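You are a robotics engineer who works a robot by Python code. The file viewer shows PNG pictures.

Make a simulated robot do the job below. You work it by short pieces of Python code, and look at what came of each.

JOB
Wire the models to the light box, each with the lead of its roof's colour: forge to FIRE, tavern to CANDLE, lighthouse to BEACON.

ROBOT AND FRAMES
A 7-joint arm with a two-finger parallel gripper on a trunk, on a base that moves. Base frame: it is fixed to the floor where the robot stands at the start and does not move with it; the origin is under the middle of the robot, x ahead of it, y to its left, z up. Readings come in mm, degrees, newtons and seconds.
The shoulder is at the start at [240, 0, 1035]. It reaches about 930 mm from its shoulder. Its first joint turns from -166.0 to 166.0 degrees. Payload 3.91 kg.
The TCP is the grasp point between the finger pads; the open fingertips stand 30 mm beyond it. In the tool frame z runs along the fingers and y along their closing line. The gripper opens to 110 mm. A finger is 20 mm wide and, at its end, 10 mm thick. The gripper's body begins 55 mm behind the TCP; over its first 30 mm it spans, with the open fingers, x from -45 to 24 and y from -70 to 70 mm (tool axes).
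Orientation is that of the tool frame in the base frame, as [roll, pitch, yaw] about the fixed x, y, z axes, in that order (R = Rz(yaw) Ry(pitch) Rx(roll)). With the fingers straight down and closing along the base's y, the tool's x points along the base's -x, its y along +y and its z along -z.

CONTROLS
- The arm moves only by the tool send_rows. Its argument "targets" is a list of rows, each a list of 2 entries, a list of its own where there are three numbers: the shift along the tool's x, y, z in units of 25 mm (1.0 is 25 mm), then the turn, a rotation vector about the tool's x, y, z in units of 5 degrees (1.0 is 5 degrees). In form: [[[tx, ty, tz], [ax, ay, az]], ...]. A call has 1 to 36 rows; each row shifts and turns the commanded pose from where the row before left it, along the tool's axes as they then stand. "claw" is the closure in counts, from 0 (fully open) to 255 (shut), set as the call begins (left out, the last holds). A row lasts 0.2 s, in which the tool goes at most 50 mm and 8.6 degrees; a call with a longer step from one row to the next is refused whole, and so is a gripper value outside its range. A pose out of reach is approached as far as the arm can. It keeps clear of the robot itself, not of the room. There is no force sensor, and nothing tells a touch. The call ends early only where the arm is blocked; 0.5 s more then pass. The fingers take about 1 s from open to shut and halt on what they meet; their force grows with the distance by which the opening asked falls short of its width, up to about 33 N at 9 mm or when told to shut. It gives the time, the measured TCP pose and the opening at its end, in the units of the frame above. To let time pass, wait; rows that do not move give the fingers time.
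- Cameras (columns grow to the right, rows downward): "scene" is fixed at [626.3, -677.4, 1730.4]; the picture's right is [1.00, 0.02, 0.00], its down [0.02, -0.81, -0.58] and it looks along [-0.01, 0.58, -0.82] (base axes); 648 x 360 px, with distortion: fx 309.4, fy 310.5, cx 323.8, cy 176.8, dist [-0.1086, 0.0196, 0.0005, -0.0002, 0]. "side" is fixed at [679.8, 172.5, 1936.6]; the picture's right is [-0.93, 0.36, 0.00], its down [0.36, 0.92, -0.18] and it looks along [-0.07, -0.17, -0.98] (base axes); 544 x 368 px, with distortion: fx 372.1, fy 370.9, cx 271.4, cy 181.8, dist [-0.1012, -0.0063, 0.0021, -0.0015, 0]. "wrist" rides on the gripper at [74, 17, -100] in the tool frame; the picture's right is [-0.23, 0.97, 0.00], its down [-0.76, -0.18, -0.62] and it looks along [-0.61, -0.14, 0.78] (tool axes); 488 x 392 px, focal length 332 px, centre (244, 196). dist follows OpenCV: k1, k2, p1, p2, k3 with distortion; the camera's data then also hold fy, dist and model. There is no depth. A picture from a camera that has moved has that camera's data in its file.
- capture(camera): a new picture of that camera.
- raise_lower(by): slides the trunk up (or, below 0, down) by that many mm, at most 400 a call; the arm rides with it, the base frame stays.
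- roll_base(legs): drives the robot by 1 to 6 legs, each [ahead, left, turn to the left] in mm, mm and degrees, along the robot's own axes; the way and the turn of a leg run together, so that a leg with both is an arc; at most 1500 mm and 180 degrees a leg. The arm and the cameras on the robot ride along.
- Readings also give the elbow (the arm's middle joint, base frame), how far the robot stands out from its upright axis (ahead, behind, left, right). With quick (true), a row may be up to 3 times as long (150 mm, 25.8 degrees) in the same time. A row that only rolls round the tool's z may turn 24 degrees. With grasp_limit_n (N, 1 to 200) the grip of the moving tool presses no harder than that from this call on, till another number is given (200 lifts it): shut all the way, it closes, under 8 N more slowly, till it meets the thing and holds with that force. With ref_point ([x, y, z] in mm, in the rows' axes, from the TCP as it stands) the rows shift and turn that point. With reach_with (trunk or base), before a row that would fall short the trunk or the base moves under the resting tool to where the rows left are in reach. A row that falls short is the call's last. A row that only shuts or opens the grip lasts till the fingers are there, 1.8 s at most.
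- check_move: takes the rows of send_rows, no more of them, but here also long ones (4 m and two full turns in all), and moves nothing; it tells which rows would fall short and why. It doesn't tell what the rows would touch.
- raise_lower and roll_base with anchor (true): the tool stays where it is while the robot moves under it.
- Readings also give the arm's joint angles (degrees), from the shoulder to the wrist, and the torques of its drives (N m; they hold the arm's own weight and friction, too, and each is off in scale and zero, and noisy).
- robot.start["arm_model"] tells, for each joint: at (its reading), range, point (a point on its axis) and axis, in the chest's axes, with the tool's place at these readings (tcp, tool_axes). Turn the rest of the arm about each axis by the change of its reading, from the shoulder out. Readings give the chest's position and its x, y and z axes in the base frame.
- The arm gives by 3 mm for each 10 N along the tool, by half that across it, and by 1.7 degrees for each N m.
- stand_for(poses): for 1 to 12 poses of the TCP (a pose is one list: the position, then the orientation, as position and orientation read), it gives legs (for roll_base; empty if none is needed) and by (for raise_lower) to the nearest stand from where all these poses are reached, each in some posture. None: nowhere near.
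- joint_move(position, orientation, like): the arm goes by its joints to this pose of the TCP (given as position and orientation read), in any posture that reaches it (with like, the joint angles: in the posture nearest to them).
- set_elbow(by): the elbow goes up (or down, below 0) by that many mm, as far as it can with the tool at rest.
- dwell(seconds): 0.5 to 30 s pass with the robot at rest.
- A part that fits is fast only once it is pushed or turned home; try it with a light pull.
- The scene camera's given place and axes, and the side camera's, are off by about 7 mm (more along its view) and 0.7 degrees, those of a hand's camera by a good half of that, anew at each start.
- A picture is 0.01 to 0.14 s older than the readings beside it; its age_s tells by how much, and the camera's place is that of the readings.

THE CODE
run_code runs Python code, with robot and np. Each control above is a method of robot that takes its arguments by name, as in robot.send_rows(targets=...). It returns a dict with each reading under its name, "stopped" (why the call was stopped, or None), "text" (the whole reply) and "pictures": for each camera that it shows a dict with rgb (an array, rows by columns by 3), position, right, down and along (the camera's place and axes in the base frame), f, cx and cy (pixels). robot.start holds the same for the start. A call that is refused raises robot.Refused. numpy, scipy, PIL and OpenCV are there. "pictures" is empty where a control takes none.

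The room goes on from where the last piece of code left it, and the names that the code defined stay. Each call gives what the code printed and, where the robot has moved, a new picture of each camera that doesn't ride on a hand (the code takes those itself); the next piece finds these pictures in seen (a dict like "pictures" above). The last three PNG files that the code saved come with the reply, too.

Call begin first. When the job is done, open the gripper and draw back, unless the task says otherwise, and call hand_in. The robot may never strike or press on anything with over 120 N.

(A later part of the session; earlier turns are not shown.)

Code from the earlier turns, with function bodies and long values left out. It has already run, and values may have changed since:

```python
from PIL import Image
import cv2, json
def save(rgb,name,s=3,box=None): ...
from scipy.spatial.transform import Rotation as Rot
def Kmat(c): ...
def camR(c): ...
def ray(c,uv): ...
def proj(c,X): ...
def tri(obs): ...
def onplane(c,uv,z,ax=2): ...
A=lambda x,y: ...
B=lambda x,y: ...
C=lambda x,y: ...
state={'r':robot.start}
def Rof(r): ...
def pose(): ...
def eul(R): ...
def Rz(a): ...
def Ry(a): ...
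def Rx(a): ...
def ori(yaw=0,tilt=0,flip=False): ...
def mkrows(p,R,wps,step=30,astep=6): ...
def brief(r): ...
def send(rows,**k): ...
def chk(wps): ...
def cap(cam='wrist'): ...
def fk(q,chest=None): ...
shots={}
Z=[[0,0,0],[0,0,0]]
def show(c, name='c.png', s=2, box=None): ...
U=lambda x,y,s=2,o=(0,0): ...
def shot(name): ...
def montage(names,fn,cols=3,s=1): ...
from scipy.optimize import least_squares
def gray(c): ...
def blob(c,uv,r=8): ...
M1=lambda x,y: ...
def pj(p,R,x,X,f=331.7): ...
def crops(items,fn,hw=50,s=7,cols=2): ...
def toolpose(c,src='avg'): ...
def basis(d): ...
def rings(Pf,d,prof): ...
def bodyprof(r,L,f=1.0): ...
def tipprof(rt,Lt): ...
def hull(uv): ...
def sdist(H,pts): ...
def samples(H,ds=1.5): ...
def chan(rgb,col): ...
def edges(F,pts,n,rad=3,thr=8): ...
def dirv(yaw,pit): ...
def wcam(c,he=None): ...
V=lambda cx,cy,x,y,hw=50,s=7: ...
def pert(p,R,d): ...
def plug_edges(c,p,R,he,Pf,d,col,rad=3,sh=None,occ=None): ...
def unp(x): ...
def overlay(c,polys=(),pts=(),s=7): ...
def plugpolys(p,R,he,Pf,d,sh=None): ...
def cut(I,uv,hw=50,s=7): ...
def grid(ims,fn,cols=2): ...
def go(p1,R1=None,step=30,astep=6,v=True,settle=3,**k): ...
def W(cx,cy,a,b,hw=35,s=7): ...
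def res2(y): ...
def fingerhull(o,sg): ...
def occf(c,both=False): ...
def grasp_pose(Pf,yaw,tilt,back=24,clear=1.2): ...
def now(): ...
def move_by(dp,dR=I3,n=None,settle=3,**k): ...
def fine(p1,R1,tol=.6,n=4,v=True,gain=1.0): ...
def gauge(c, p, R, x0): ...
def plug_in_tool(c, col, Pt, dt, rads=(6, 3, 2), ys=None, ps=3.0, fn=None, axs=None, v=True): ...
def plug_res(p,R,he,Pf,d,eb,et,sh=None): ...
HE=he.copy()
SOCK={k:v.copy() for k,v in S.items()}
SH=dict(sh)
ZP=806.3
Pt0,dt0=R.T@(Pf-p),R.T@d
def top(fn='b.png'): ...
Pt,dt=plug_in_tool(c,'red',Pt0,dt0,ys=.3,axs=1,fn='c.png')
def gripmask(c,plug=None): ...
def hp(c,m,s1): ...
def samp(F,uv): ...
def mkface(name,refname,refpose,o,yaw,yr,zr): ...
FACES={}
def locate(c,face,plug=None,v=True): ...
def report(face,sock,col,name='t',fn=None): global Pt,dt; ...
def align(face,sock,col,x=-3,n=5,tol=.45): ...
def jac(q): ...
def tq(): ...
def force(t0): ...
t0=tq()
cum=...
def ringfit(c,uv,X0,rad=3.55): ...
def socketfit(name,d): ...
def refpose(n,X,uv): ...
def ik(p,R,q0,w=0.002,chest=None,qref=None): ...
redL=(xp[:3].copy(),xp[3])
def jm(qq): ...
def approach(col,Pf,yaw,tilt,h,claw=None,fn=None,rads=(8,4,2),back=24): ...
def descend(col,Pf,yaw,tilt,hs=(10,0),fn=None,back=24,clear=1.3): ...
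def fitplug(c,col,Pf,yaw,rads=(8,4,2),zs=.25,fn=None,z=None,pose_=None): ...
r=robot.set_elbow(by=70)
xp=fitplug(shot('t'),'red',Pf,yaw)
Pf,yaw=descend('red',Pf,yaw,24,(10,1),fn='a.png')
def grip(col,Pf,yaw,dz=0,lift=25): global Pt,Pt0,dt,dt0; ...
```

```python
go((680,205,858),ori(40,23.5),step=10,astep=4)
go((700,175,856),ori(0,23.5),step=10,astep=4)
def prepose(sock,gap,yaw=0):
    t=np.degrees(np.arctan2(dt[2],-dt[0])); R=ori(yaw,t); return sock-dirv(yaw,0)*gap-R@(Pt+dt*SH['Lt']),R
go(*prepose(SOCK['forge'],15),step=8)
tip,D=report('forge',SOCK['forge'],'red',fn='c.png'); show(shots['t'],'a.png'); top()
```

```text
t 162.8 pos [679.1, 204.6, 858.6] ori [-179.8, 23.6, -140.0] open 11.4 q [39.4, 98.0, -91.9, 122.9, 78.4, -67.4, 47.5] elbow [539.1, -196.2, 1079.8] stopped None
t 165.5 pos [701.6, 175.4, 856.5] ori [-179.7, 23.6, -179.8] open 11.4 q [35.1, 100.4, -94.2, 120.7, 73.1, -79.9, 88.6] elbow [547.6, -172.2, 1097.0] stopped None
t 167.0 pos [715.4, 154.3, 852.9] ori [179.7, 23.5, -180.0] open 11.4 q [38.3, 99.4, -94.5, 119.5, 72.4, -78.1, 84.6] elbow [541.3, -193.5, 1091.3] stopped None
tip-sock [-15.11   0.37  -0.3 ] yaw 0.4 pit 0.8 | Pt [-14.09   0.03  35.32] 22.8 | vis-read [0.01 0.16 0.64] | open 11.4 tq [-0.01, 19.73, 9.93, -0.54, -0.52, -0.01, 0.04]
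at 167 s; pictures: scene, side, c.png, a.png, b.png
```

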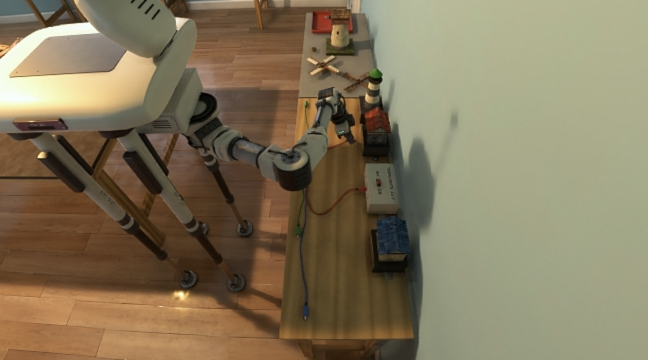

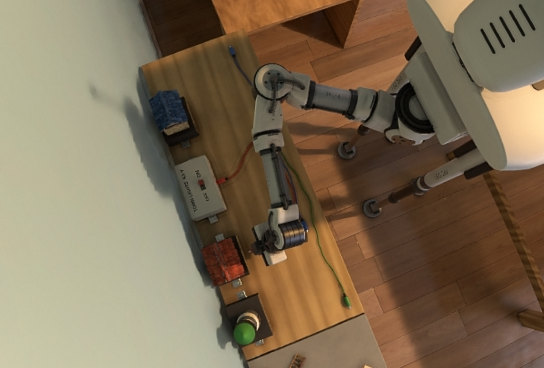

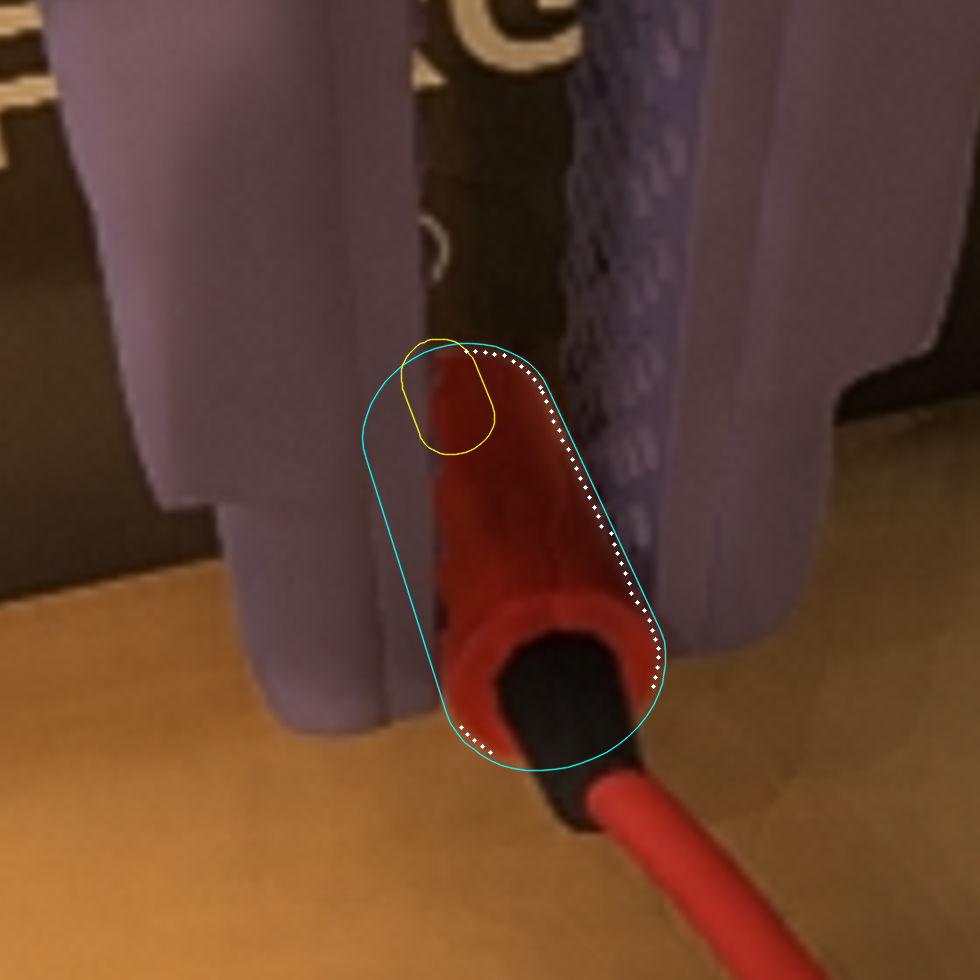

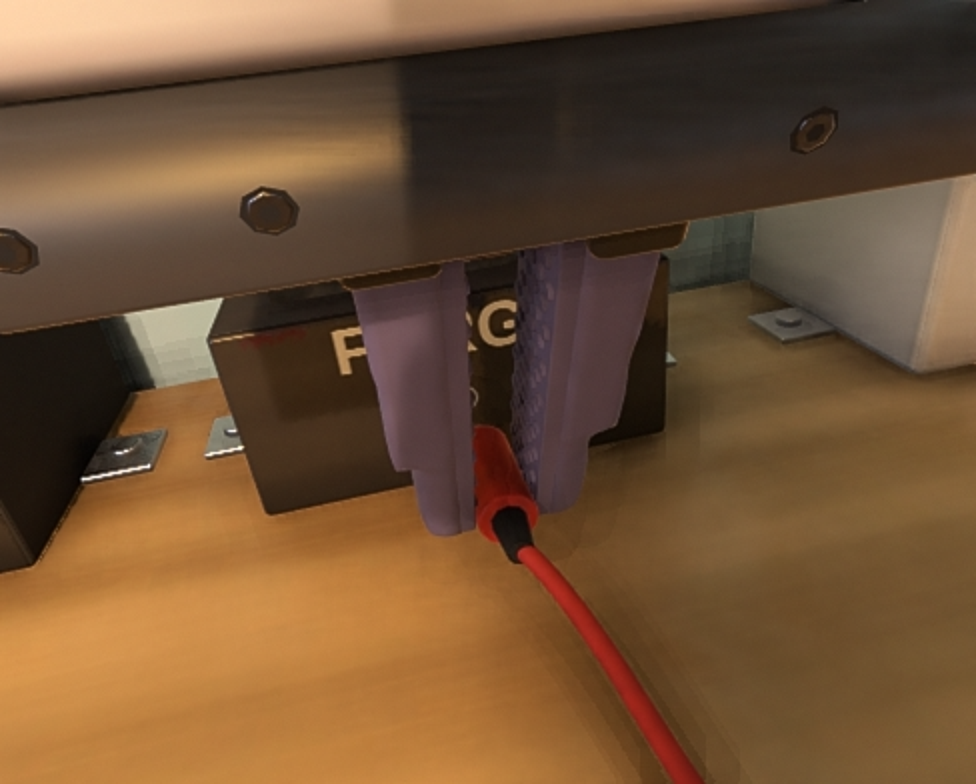

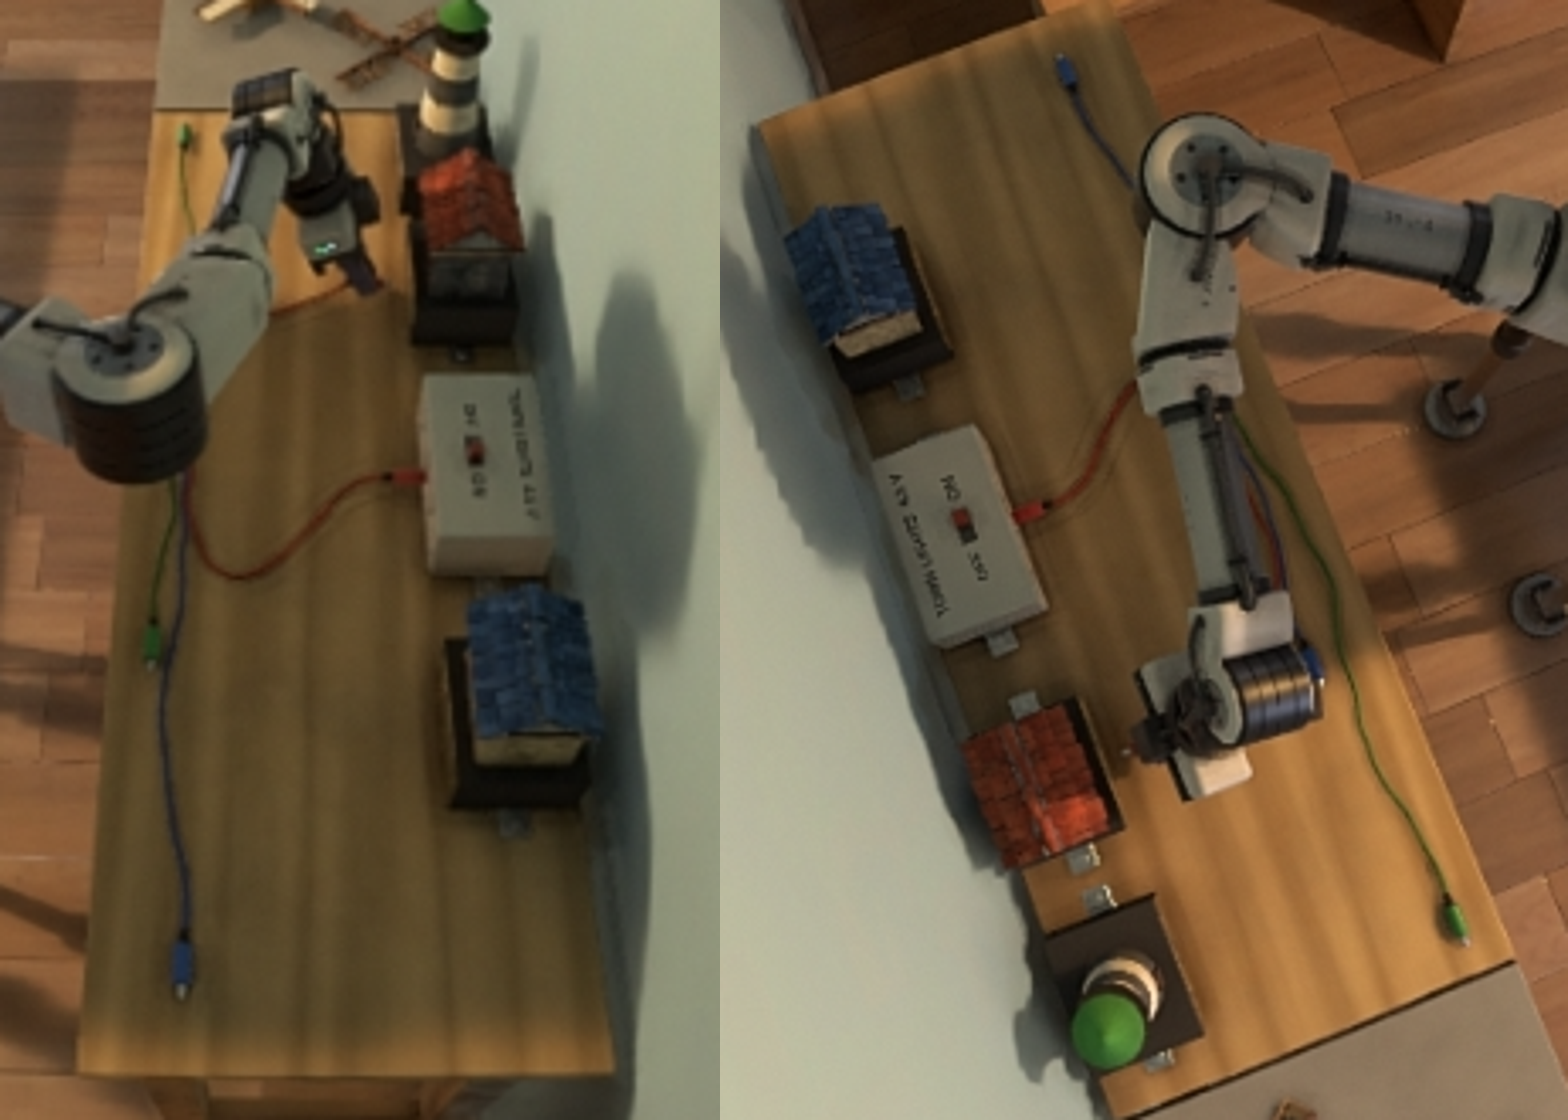

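```python
def push(face,sock,col,nmax=16,Fend=15):
    global t0,cum
    Q=Rz(FACES[face]['yaw']); t0=tq(); cum=0; tip=np.array([-3.,0,0]); F=np.zeros(3)
    for i in range(nmax):
        dx=2 if (tip[0]<7 and F[0]<10) else 1.5
        lat=np.zeros(3)
        if tip[0]>2: lat[1:]=np.clip(-np.where(abs(F[1:])>2.5,F[1:],0)*.12,-.6,.6)
        move_by(Q@(np.array([dx,0,0])+lat)); cum+=dx; F=Q.T@force(t0); print('cmd',cum,'F',F,end=' '); tip,D=report(face,sock,col)
        if F[0]>Fend or (F[0]>7 and tip[0]<1.5) or abs(F[1:]).max()>8: break
    return tip,F
tip,D=align('forge',SOCK['forge'],'red',n=3,tol=.55)
tip,F=push('forge',SOCK['forge'],'red')
show(shots['t'],'a.png'); top()
```

```text
tip-sock [-15.11   0.35  -0.32] yaw 0.4 pit 0.8 | Pt [-14.09   0.02  35.32] 22.9 | vis-read [0.01 0.16 0.64] | open 11.4 tq [-0.01, 19.73, 9.93, -0.54, -0.52, -0.01, 0.04]
tip-sock [-4.83 -0.57 -0.16] yaw 0.3 pit 0.6 | Pt [-14.03   0.02  35.23] 22.8 | vis-read [-0.77  0.14  0.84] | open 11.4 tq [0.2, 20.25, 10.11, -0.53, -0.56, 0.0, 0.0]
tip-sock [-2.94  0.53 -0.17] yaw 0.4 pit 0.7 | Pt [-14.04   0.03  35.31] 22.8 | vis-read [0.39 0.07 0.9 ] | open 11.4 tq [0.35, 19.62, 9.98, -0.63, -0.54, 0.03, 0.0]
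cmd 2 F [-0.01 -0.01 -0.01] tip-sock [-0.84  0.71  0.72] yaw 0.5 pit 0.8 | Pt [-14.1   0.1  35.3] 22.7 | vis-read [-0.06 -0.06  1.18] | open 11.4 tq [0.29, 19.76, 9.94, -0.72, -0.53, 0.03, 0.04]
cmd 4 F [0.8  1.23 0.81] tip-sock [ 0.19 -0.01  0.42] yaw 0.0 pit 0.1 | Pt [-13.88  -0.09  35.2 ] 23.3 | vis-read [-0.35  0.19  0.97] | open 11.4 tq [-0.34, 20.04, 10.7, -1.0, -0.74, 0.35, -0.01]
cmd 6 F [2.52 0.97 3.45] tip-sock [1.94 0.14 0.39] yaw 0.3 pit -0.0 | Pt [-13.97   0.05  35.23] 23.2 | vis-read [-0.23  0.05  0.38] | open 11.4 tq [0.2, 21.51, 11.87, -1.89, -1.36, 0.4, -0.01]
cmd 8 F [4.56 0.86 3.81] tip-sock [3.67 0.05 0.26] yaw 0.3 pit -0.5 | Pt [-13.9   -0.02  35.28] 23.6 | vis-read [-0.48 -0.49  0.92] | open 11.4 tq [0.59, 21.99, 12.18, -2.65, -1.82, 0.45, 0.01]
cmd 10 F [7.34 1.46 2.03] tip-sock [4.8  0.15 0.38] yaw 0.4 pit -0.1 | Pt [-14.02   0.05  35.23] 23.2 | vis-read [-0.56  0.04  0.69] | open 11.4 tq [0.62, 21.96, 11.79, -3.58, -2.18, 0.65, -0.03]
cmd 12 F [ 8.18  2.08 -0.47] tip-sock [ 6.84 -0.12  0.32] yaw -0.0 pit -0.3 | Pt [-13.86  -0.11  35.19] 23.6 | vis-read [-0.14 -1.03  0.19] | open 11.4 tq [0.44, 21.03, 10.99, -3.56, -2.08, 0.78, 0.0]
cmd 14 F [ 7.76  2.16 -0.09] tip-sock [9.   0.24 0.4 ] yaw 0.8 pit 0.5 | Pt [-14.16   0.14  35.24] 22.8 | vis-read [-0.63  0.9   0.91] | open 11.4 tq [0.37, 21.27, 11.08, -3.41, -2.02, 0.81, -0.03]
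cmd 15.5 F [7.85 1.9  1.79] tip-sock [9.76 0.18 0.25] yaw 0.6 pit 0.2 | Pt [-14.09   0.1   35.3 ] 23.0 | vis-read [-0.04  0.59  0.35] | open 11.4 tq [0.39, 21.92, 11.84, -3.67, -2.24, 0.78, -0.02]
cmd 17.0 F [12.79  2.67 -0.24] tip-sock [ 9.75  0.14 -0.01] yaw 0.5 pit -0.4 | Pt [-13.96   0.06  35.37] 23.4 | vis-read [0.   0.58 0.28] | open 11.4 tq [0.98, 22.29, 11.58, -5.31, -3.0, 1.12, -0.07]
cmd 18.5 F [15.89  2.99 -0.07] tip-sock [9.71 0.17 0.09] yaw 0.6 pit -0.1 | Pt [-13.97   0.07  35.19] 23.0 | vis-read [-0.03 -0.53  0.71] | open 11.4 tq [1.28, 22.68, 12.1, -6.51, -3.64, 1.31, -0.06]
at 178 s; pictures: scene, side, a.png, b.png
```

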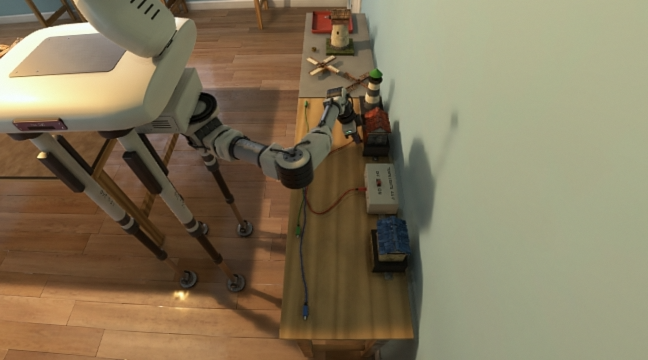

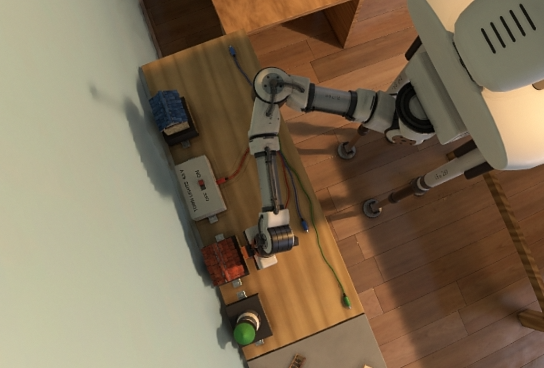

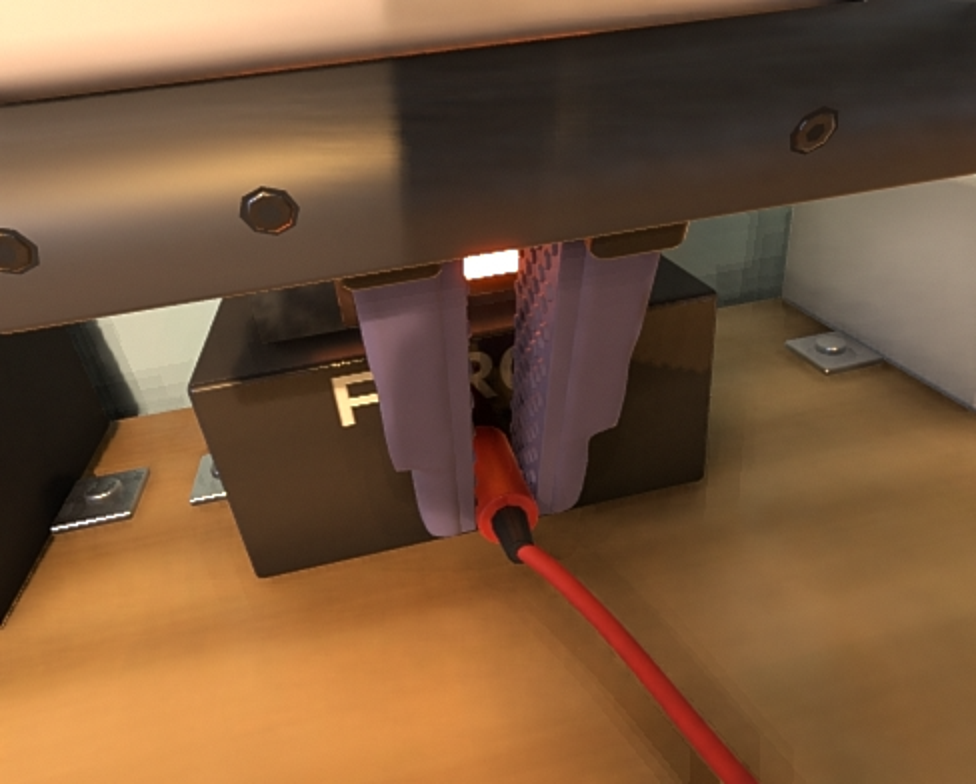

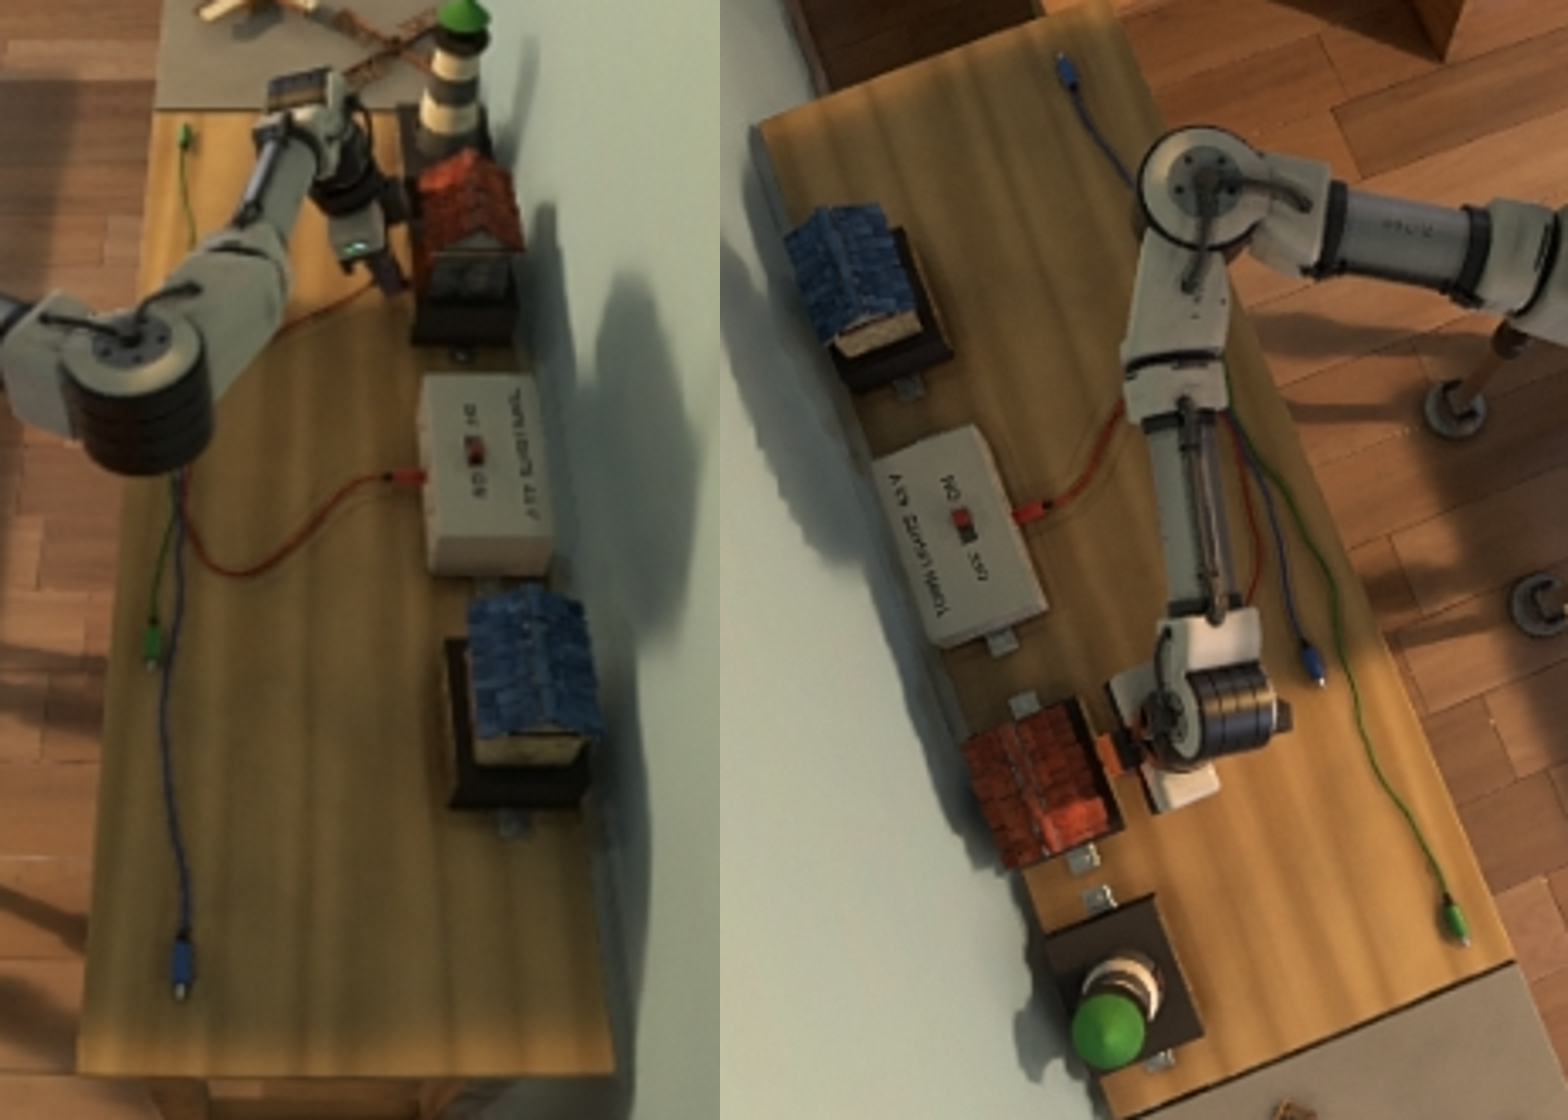

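```python
def release(face,sock,col,claw=185):
    F=force(t0)
    for i in range(5):
        dx=-min(3.,max(.7,(F[0]+2)/3.2))
        move_by((dx,0,0)); F=force(t0); print('dx %.1f F'%dx,F,end=' '); tip,D=report(face,sock,col)
        if F[0]<-1: break
    move_by((2.5,0,0)); F=force(t0); print('reseat F',F,end=' '); report(face,sock,col)
    move_by((-max(0,F[0]-.5)/3.2,0,0)); print('F',force(t0))
    brief(send([Z]*5,claw=claw))
    move_by((-10,0,25),step=6); move_by((-25,0,15),step=10)
    return shot('t')
c=release('forge',SOCK['forge'],'red'); show(c,'a.png')
xp=fitplug(c,'red',SOCK['forge']+[.5,0,0],0,z=826.5)
go((620,260,960),ori(40,20)); top()
```

```text
dx -3.0 F [10.19  2.36  0.05] tip-sock [9.86 0.23 0.17] yaw 0.6 pit 0.4 | Pt [-14.11   0.13  35.24] 22.7 | vis-read [-0.01 -0.34  0.67] | open 11.4 tq [0.68, 21.7, 11.46, -4.36, -2.52, 0.95, -0.03]
dx -3.0 F [ 1.3   0.65 -1.84] tip-sock [9.89 0.09 0.41] yaw 0.4 pit 1.2 | Pt [-14.17   0.03  35.19] 22.5 | vis-read [-0.77 -0.43  0.71] | open 11.4 tq [0.32, 19.24, 9.39, -0.7, -0.6, 0.2, 0.0]
dx -1.0 F [-3.56 -0.44 -0.6 ] tip-sock [9.83 0.19 0.45] yaw 0.8 pit 1.3 | Pt [-14.18   0.12  35.22] 22.5 | vis-read [-0.61  0.16  0.98] | open 11.4 tq [-0.06, 18.93, 9.35, 0.31, 0.26, -0.2, -0.01]
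reseat F [ 1.59  0.68 -2.76] tip-sock [9.91 0.2  0.37] yaw 0.7 pit 1.3 | Pt [-14.2    0.12  35.19] 22.3 | vis-read [-0.29 -0.12  0.25] | open 11.4 tq [0.12, 19.42, 9.01, -1.3, -0.52, 0.2, 0.0]
F [ 1.76  0.66 -2.77]
t 184.3 pos [742.6, 154.8, 851.7] ori [179.7, 23.5, 179.9] open 30.5 q [37.1, 98.9, -94.8, 114.7, 72.7, -77.0, 81.0] elbow [545.3, -188.0, 1087.0] stopped None
plug [768.92 153.66 826.49   0.36   0.4    0.77] n 71 0 rms 0.13
t 189.4 pos [617.5, 261.3, 959.8] ori [179.9, 19.9, -140.1] open 30.5 q [30.3, 104.6, -78.5, 122.6, 92.3, -79.8, 55.1] elbow [555.8, -141.6, 1133.1] stopped None
at 189 s; pictures: scene, side, a.png, b.png
```

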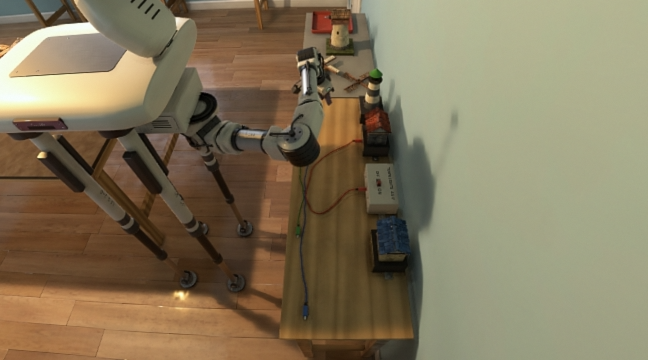

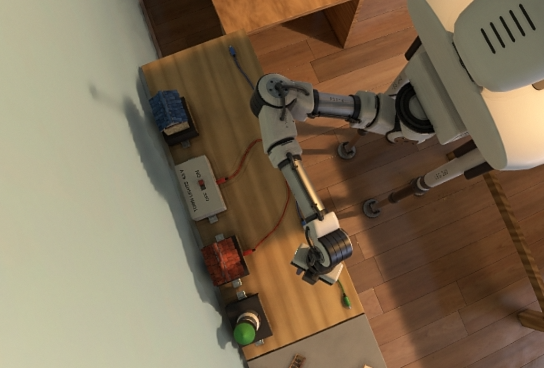

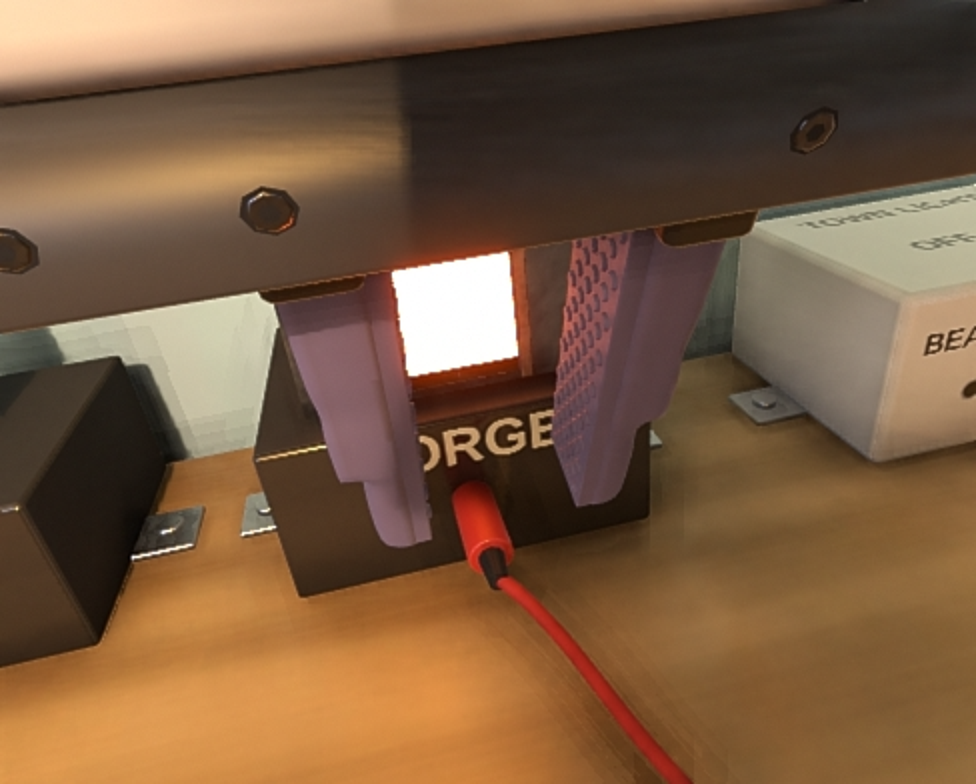

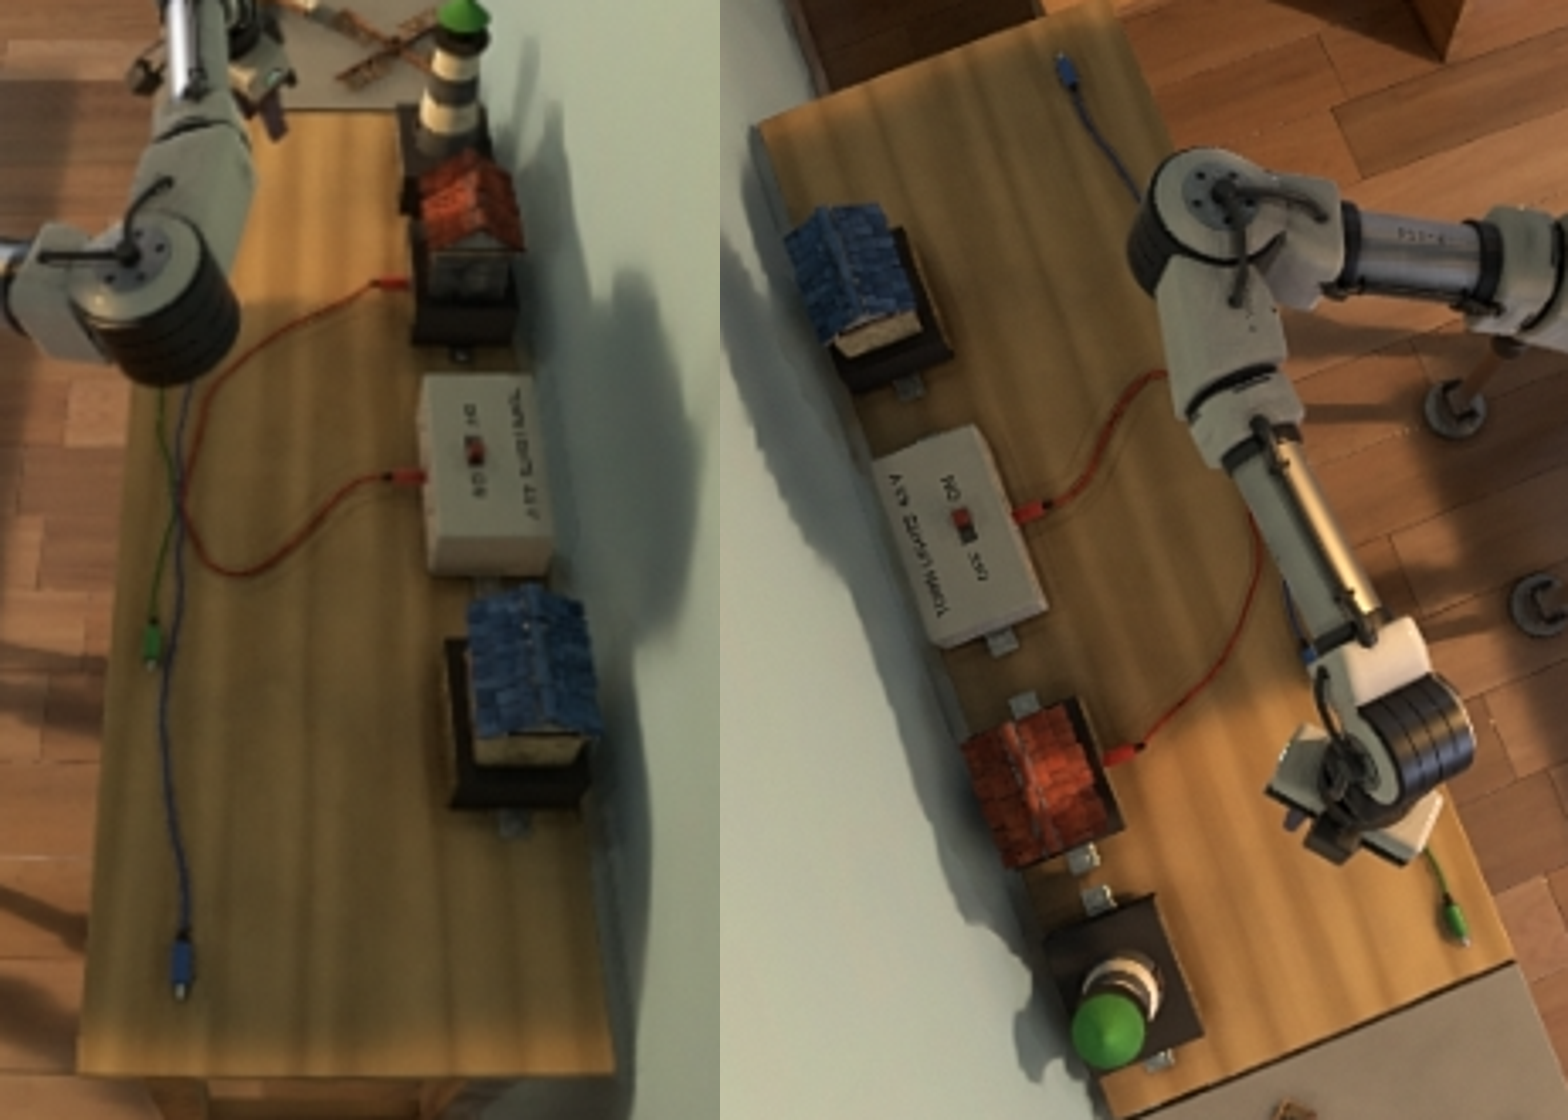

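```python
send([Z],claw=0)
go((660,60,950),ori(0,20))
go((670,-200,920),ori(0,20))
for n,p,R in [('ta0',(690,-260,890),Rz(-20)@ori(0,22)),('ta1',(700,-295,875),ori(0,24)),('ta2',(690,-330,890),Rz(18)@ori(0,22)),('ta3',(670,-300,920),ori(0,12))]:
    r=go(p,R); shot(n)
    if r['stopped']: break
montage(['ta0','ta1','ta2','ta3'],'a.png',2)
```

```text
t 192.9 pos [662.3, 60.2, 951.2] ori [-179.8, 20.1, -179.9] open 109.9 q [57.5, 104.6, -77.9, 129.0, 89.6, -84.4, 74.0] elbow [456.3, -272.9, 1132.9] stopped None
t 195.4 pos [668.7, -200.7, 916.8] ori [179.9, 20.2, -179.8] open 109.9 q [89.8, 93.6, -79.6, 120.6, 87.9, -79.9, 31.8] elbow [277.5, -357.9, 1062.0] stopped None
t 196.9 pos [690.2, -259.6, 891.5] ori [179.9, 21.8, 159.8] open 109.9 q [89.3, 93.6, -84.7, 114.8, 79.7, -78.1, 47.2] elbow [281.6, -358.8, 1054.1] stopped None
t 198.4 pos [700.0, -294.6, 874.7] ori [-180.0, 23.9, 179.7] open 109.9 q [92.0, 90.8, -84.4, 108.0, 85.5, -72.1, 17.4] elbow [262.6, -364.2, 1027.9] stopped None
t 199.9 pos [691.8, -331.3, 890.8] ori [-179.6, 22.1, -161.7] open 109.9 q [92.5, 89.5, -82.0, 99.4, 94.9, -76.3, -11.5] elbow [259.6, -362.2, 1032.4] stopped None
t 201.4 pos [667.5, -300.3, 918.8] ori [179.7, 12.0, 179.9] open 109.9 q [90.7, 96.0, -82.7, 104.7, 94.9, -83.9, 14.9] elbow [268.6, -356.0, 1080.6] stopped None
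at 201 s; pictures: scene, side, a.png
```

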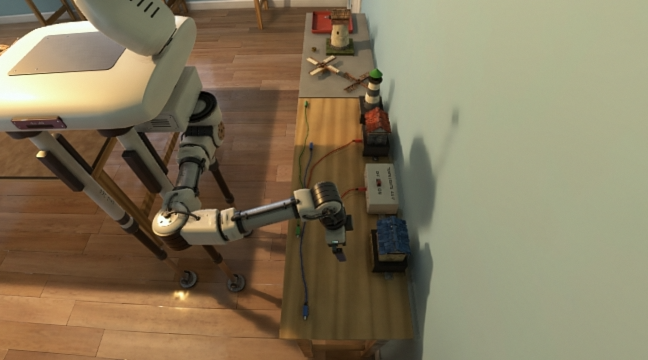

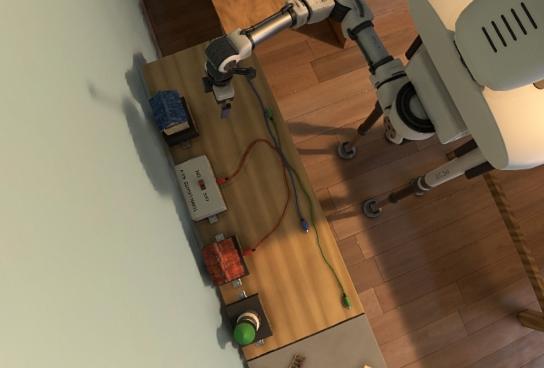

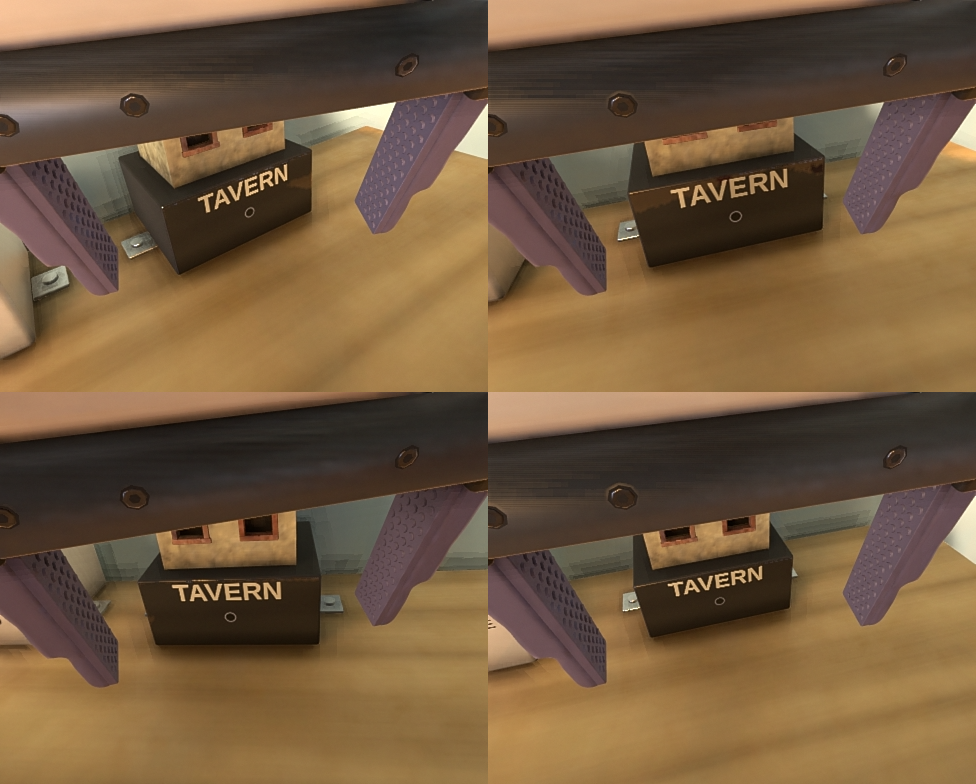

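```python
ot=socketfit('tav',{'ta0':M1(249,212),'ta1':M1(735,216),'ta2':M1(230,617),'ta3':M1(719,601)})
mkface('tav','ta1',refpose('ta1',SOCK['tav'],ot['ta1']),SOCK['tav'],0,(-63,63),(-30,30))
for n in ['ta0','ta2','ta3']: p,R=locate(shots[n],'tav'); print(pj(p,R,HE,SOCK['tav'])-ot[n])
go((600,-420,910),ori(-50,22),claw=175)
go((568,-468,880),ori(-90,24))
c=shot('t'); show(c,'a.png')
def findplug(c,col,near,rad=30):
    # thick blob of the colour near a world point -> centre, yaw
    p,R=toolpose(c); F=chan(c['rgb'],col); thr={'red':45,'blue':35,'green':18}[col]
    m=cv2.morphologyEx((F>thr).astype(np.uint8),cv2.MORPH_OPEN,cv2.getStructuringElement(cv2.MORPH_ELLIPSE,(15,15)))
    n,lab,st,cen=cv2.connectedComponentsWithStats(m); best=None
    for i in range(1,n):
        X=onplane(wcam(c),cen[i],ZP); dd=np.linalg.norm(X[:2]-np.array(near[:2]))
        if dd<rad and (best is None or st[i,4]>best[0]): best=(st[i,4],i,X)
    ys,xs=np.nonzero(lab==best[1]); Xs=np.array([onplane(wcam(c),(a,b),ZP) for a,b in zip(xs[::5],ys[::5])])
    v=np.linalg.svd(Xs[:,:2]-Xs[:,:2].mean(0),full_matrices=False)[2][0]
    return Xs.mean(0),v
X,v=findplug(c,'blue',(567,-487)); v=v if v[1]<0 else -v; yaw=np.degrees(np.arctan2(v[1],v[0])); print(X,yaw)
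xp=fitplug(c,'blue',X+dirv(yaw,0)*14.5,yaw,fn='c.png'); Pf,yaw=xp[:3],xp[3]
```

```text
ta0 [-0.18  0.09  1.  ] ta1 [-0.3  -0.1   1.01] ta2 [-0.02  0.31  1.  ] ta3 [-0.35  0.31  1.01] 
 tav [ 768.88 -306.33  825.  ] [0.7, 0.4, 0.2, 0.5]
locate [-0.01  0.1  -0.64 -0.06  0.12 -0.1 ] n 21000 ncc 0.935
[0.12 0.01]
locate [ 0.03 -0.16  0.1   0.15  0.12  0.27] n 21000 ncc 0.952
[-0.32  0.01]
locate [ 0.27 -0.1   0.5   0.02  0.05  0.01] n 21000 ncc 0.927
[-0.01  0.1 ]
t 203.9 pos [601.8, -417.4, 910.2] ori [179.8, 21.9, 130.2] open 34.6 q [103.7, 97.9, -86.0, 107.9, 80.9, -78.5, 55.8] elbow [187.4, -353.9, 1086.9] stopped None
t 206.0 pos [566.9, -470.9, 880.6] ori [-179.9, 23.9, 89.7] open 34.6 q [100.8, 99.1, -92.6, 101.9, 74.5, -86.4, 92.5] elbow [207.3, -353.2, 1091.9] stopped None
[ 568.54 -485.62  806.3 ] -89.91503785805226
plug [ 568.69 -497.58  806.26  -89.78    0.25    0.41] n 90 11 rms 0.15
at 206 s; pictures: scene, side, a.png, c.png
```

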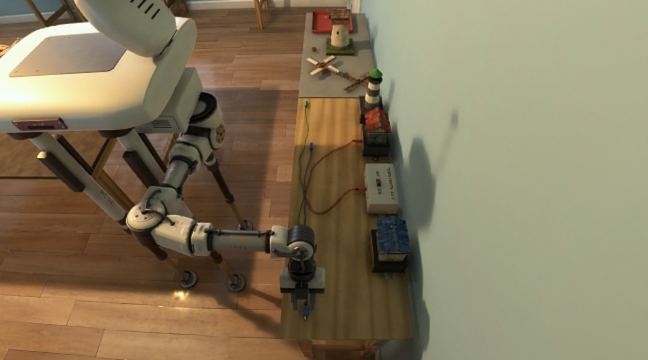

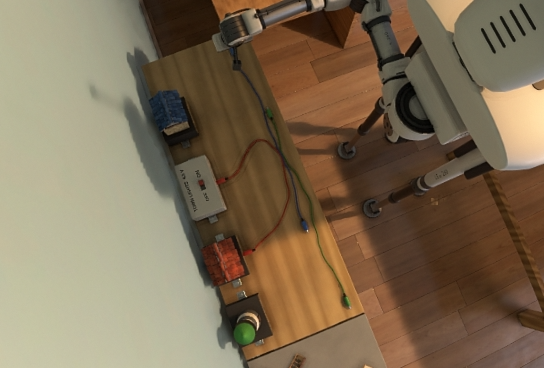

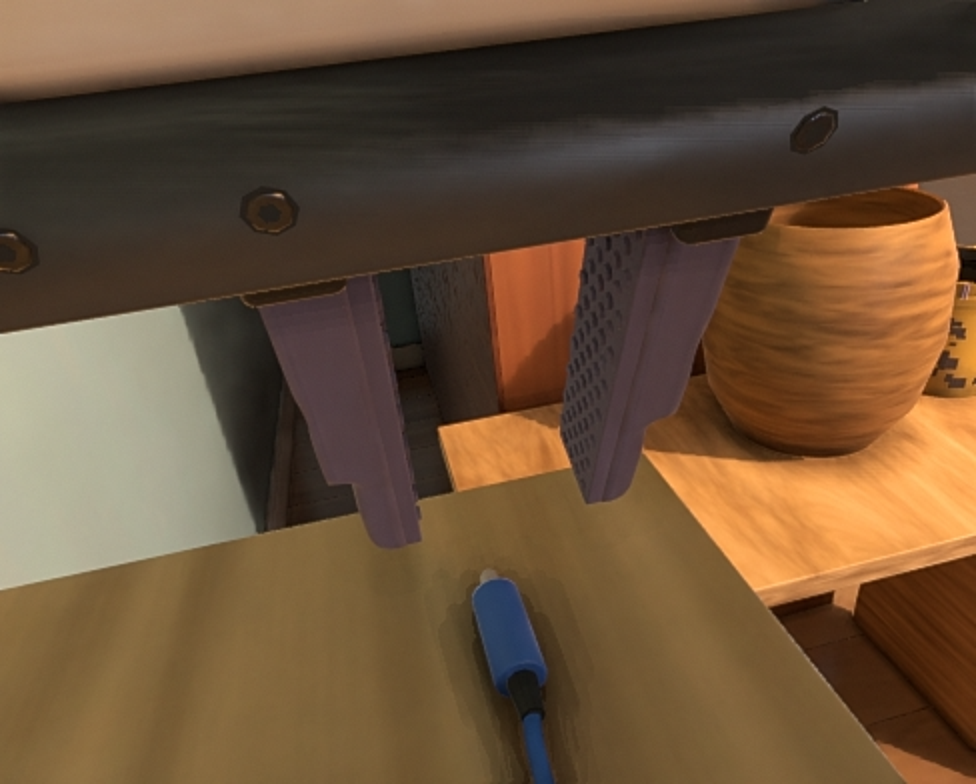

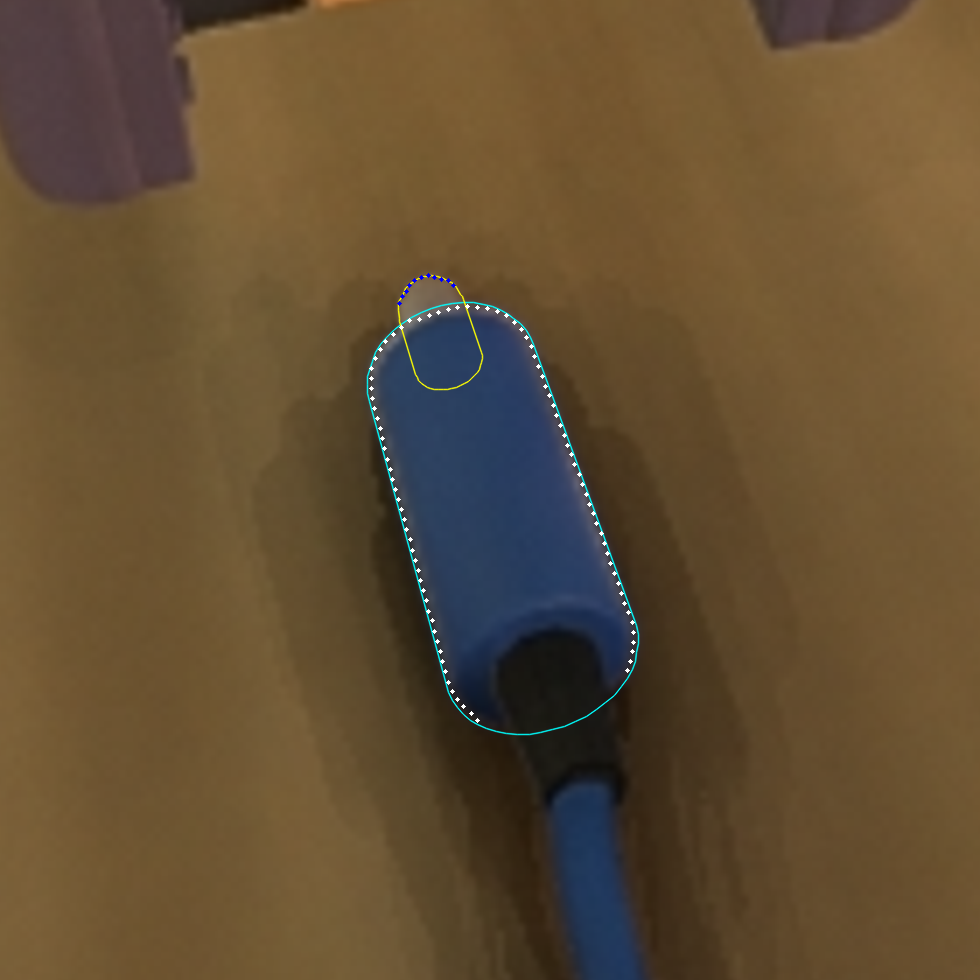

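```python
Pf,yaw=descend('blue',Pf,yaw,24,(10,1.5),fn='a.png'); brief(state['r'])
```

```text
plug [ 568.81 -497.05  806.32  -89.66    0.54    0.57] n 91 0 rms 0.16
 h 10 off [-0.49  0.26 10.13] [-0.48  0.06 -0.04] [0.42, 22.87, 10.34, -0.43, -0.51, -0.09, -0.02]
plug [ 568.14 -497.35  806.34  -89.61    0.72    0.62] n 91 0 rms 0.15
 h 1.5 off [-0.25  0.29  1.69] [ 0.15  0.05 -0.12] [0.34, 22.62, 10.41, -0.18, -0.56, -0.09, 0.01]
t 208.8 pos [567.7, -469.2, 835.0] ori [-179.9, 23.8, 90.3] open 34.6 q [100.4, 95.1, -96.0, 102.2, 69.8, -84.2, 93.7] elbow [210.7, -360.0, 1064.9] stopped None
at 209 s; pictures: scene, side, a.png
```

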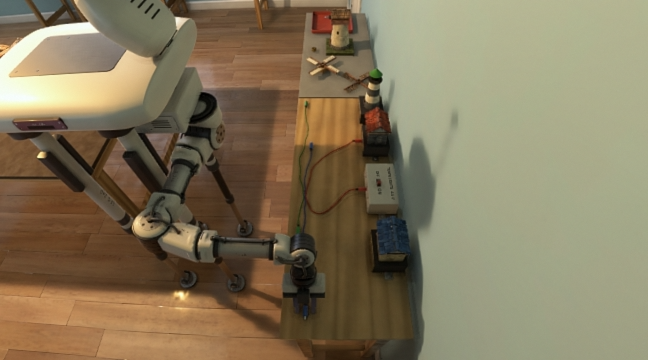

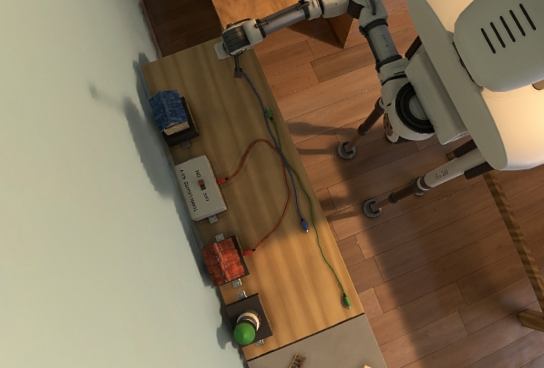

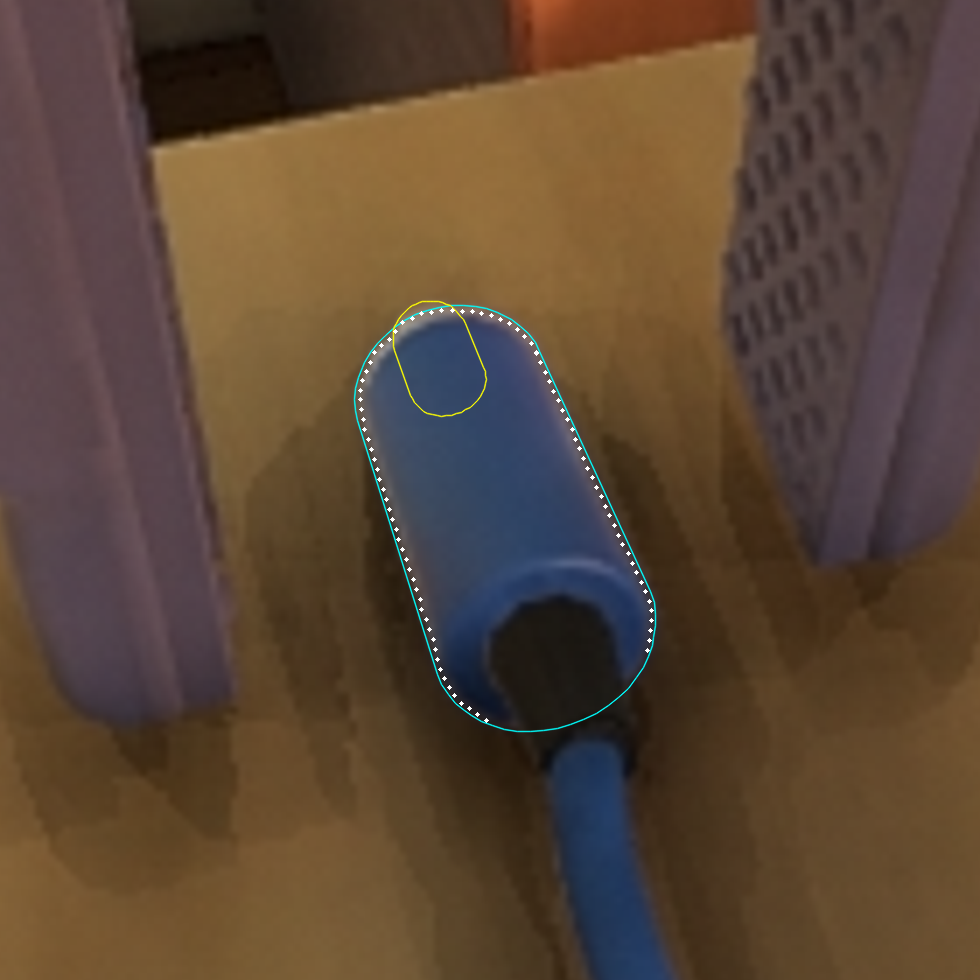

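```python
SH['b']=.6
grip('blue',Pf,yaw,-1.7)
```

```text
F [ 0.05  0.06 -0.13]
plug [ 569.18 -496.95  806.33  -89.57    0.75    0.59] n 91 0 rms 0.14
pre [-13.87  -0.21  35.68] [-0.92  0.    0.39] corner z 801.8663893809019
t 211.7 pos [569.1, -468.7, 833.5] ori [-179.9, 23.8, 90.3] open 11.4 q [100.4, 95.0, -96.1, 102.1, 69.6, -84.1, 93.7] elbow [208.0, -358.8, 1061.9] stopped None
F [ 0.06  0.05 -0.08]
plug in tool [-14.07   0.05  35.92   0.36  22.49] n 40 0 rms 0.16
t 213.4 pos [568.6, -469.0, 858.2] ori [-179.9, 23.8, 90.3] open 11.4 q [100.6, 96.2, -94.4, 102.3, 71.2, -85.4, 93.1] elbow [207.4, -359.7, 1075.3] stopped None
plug in tool [-14.21   0.14  36.08   0.48  22.54] n 29 0 rms 0.27
at 213 s; pictures: scene, side, a.png
```

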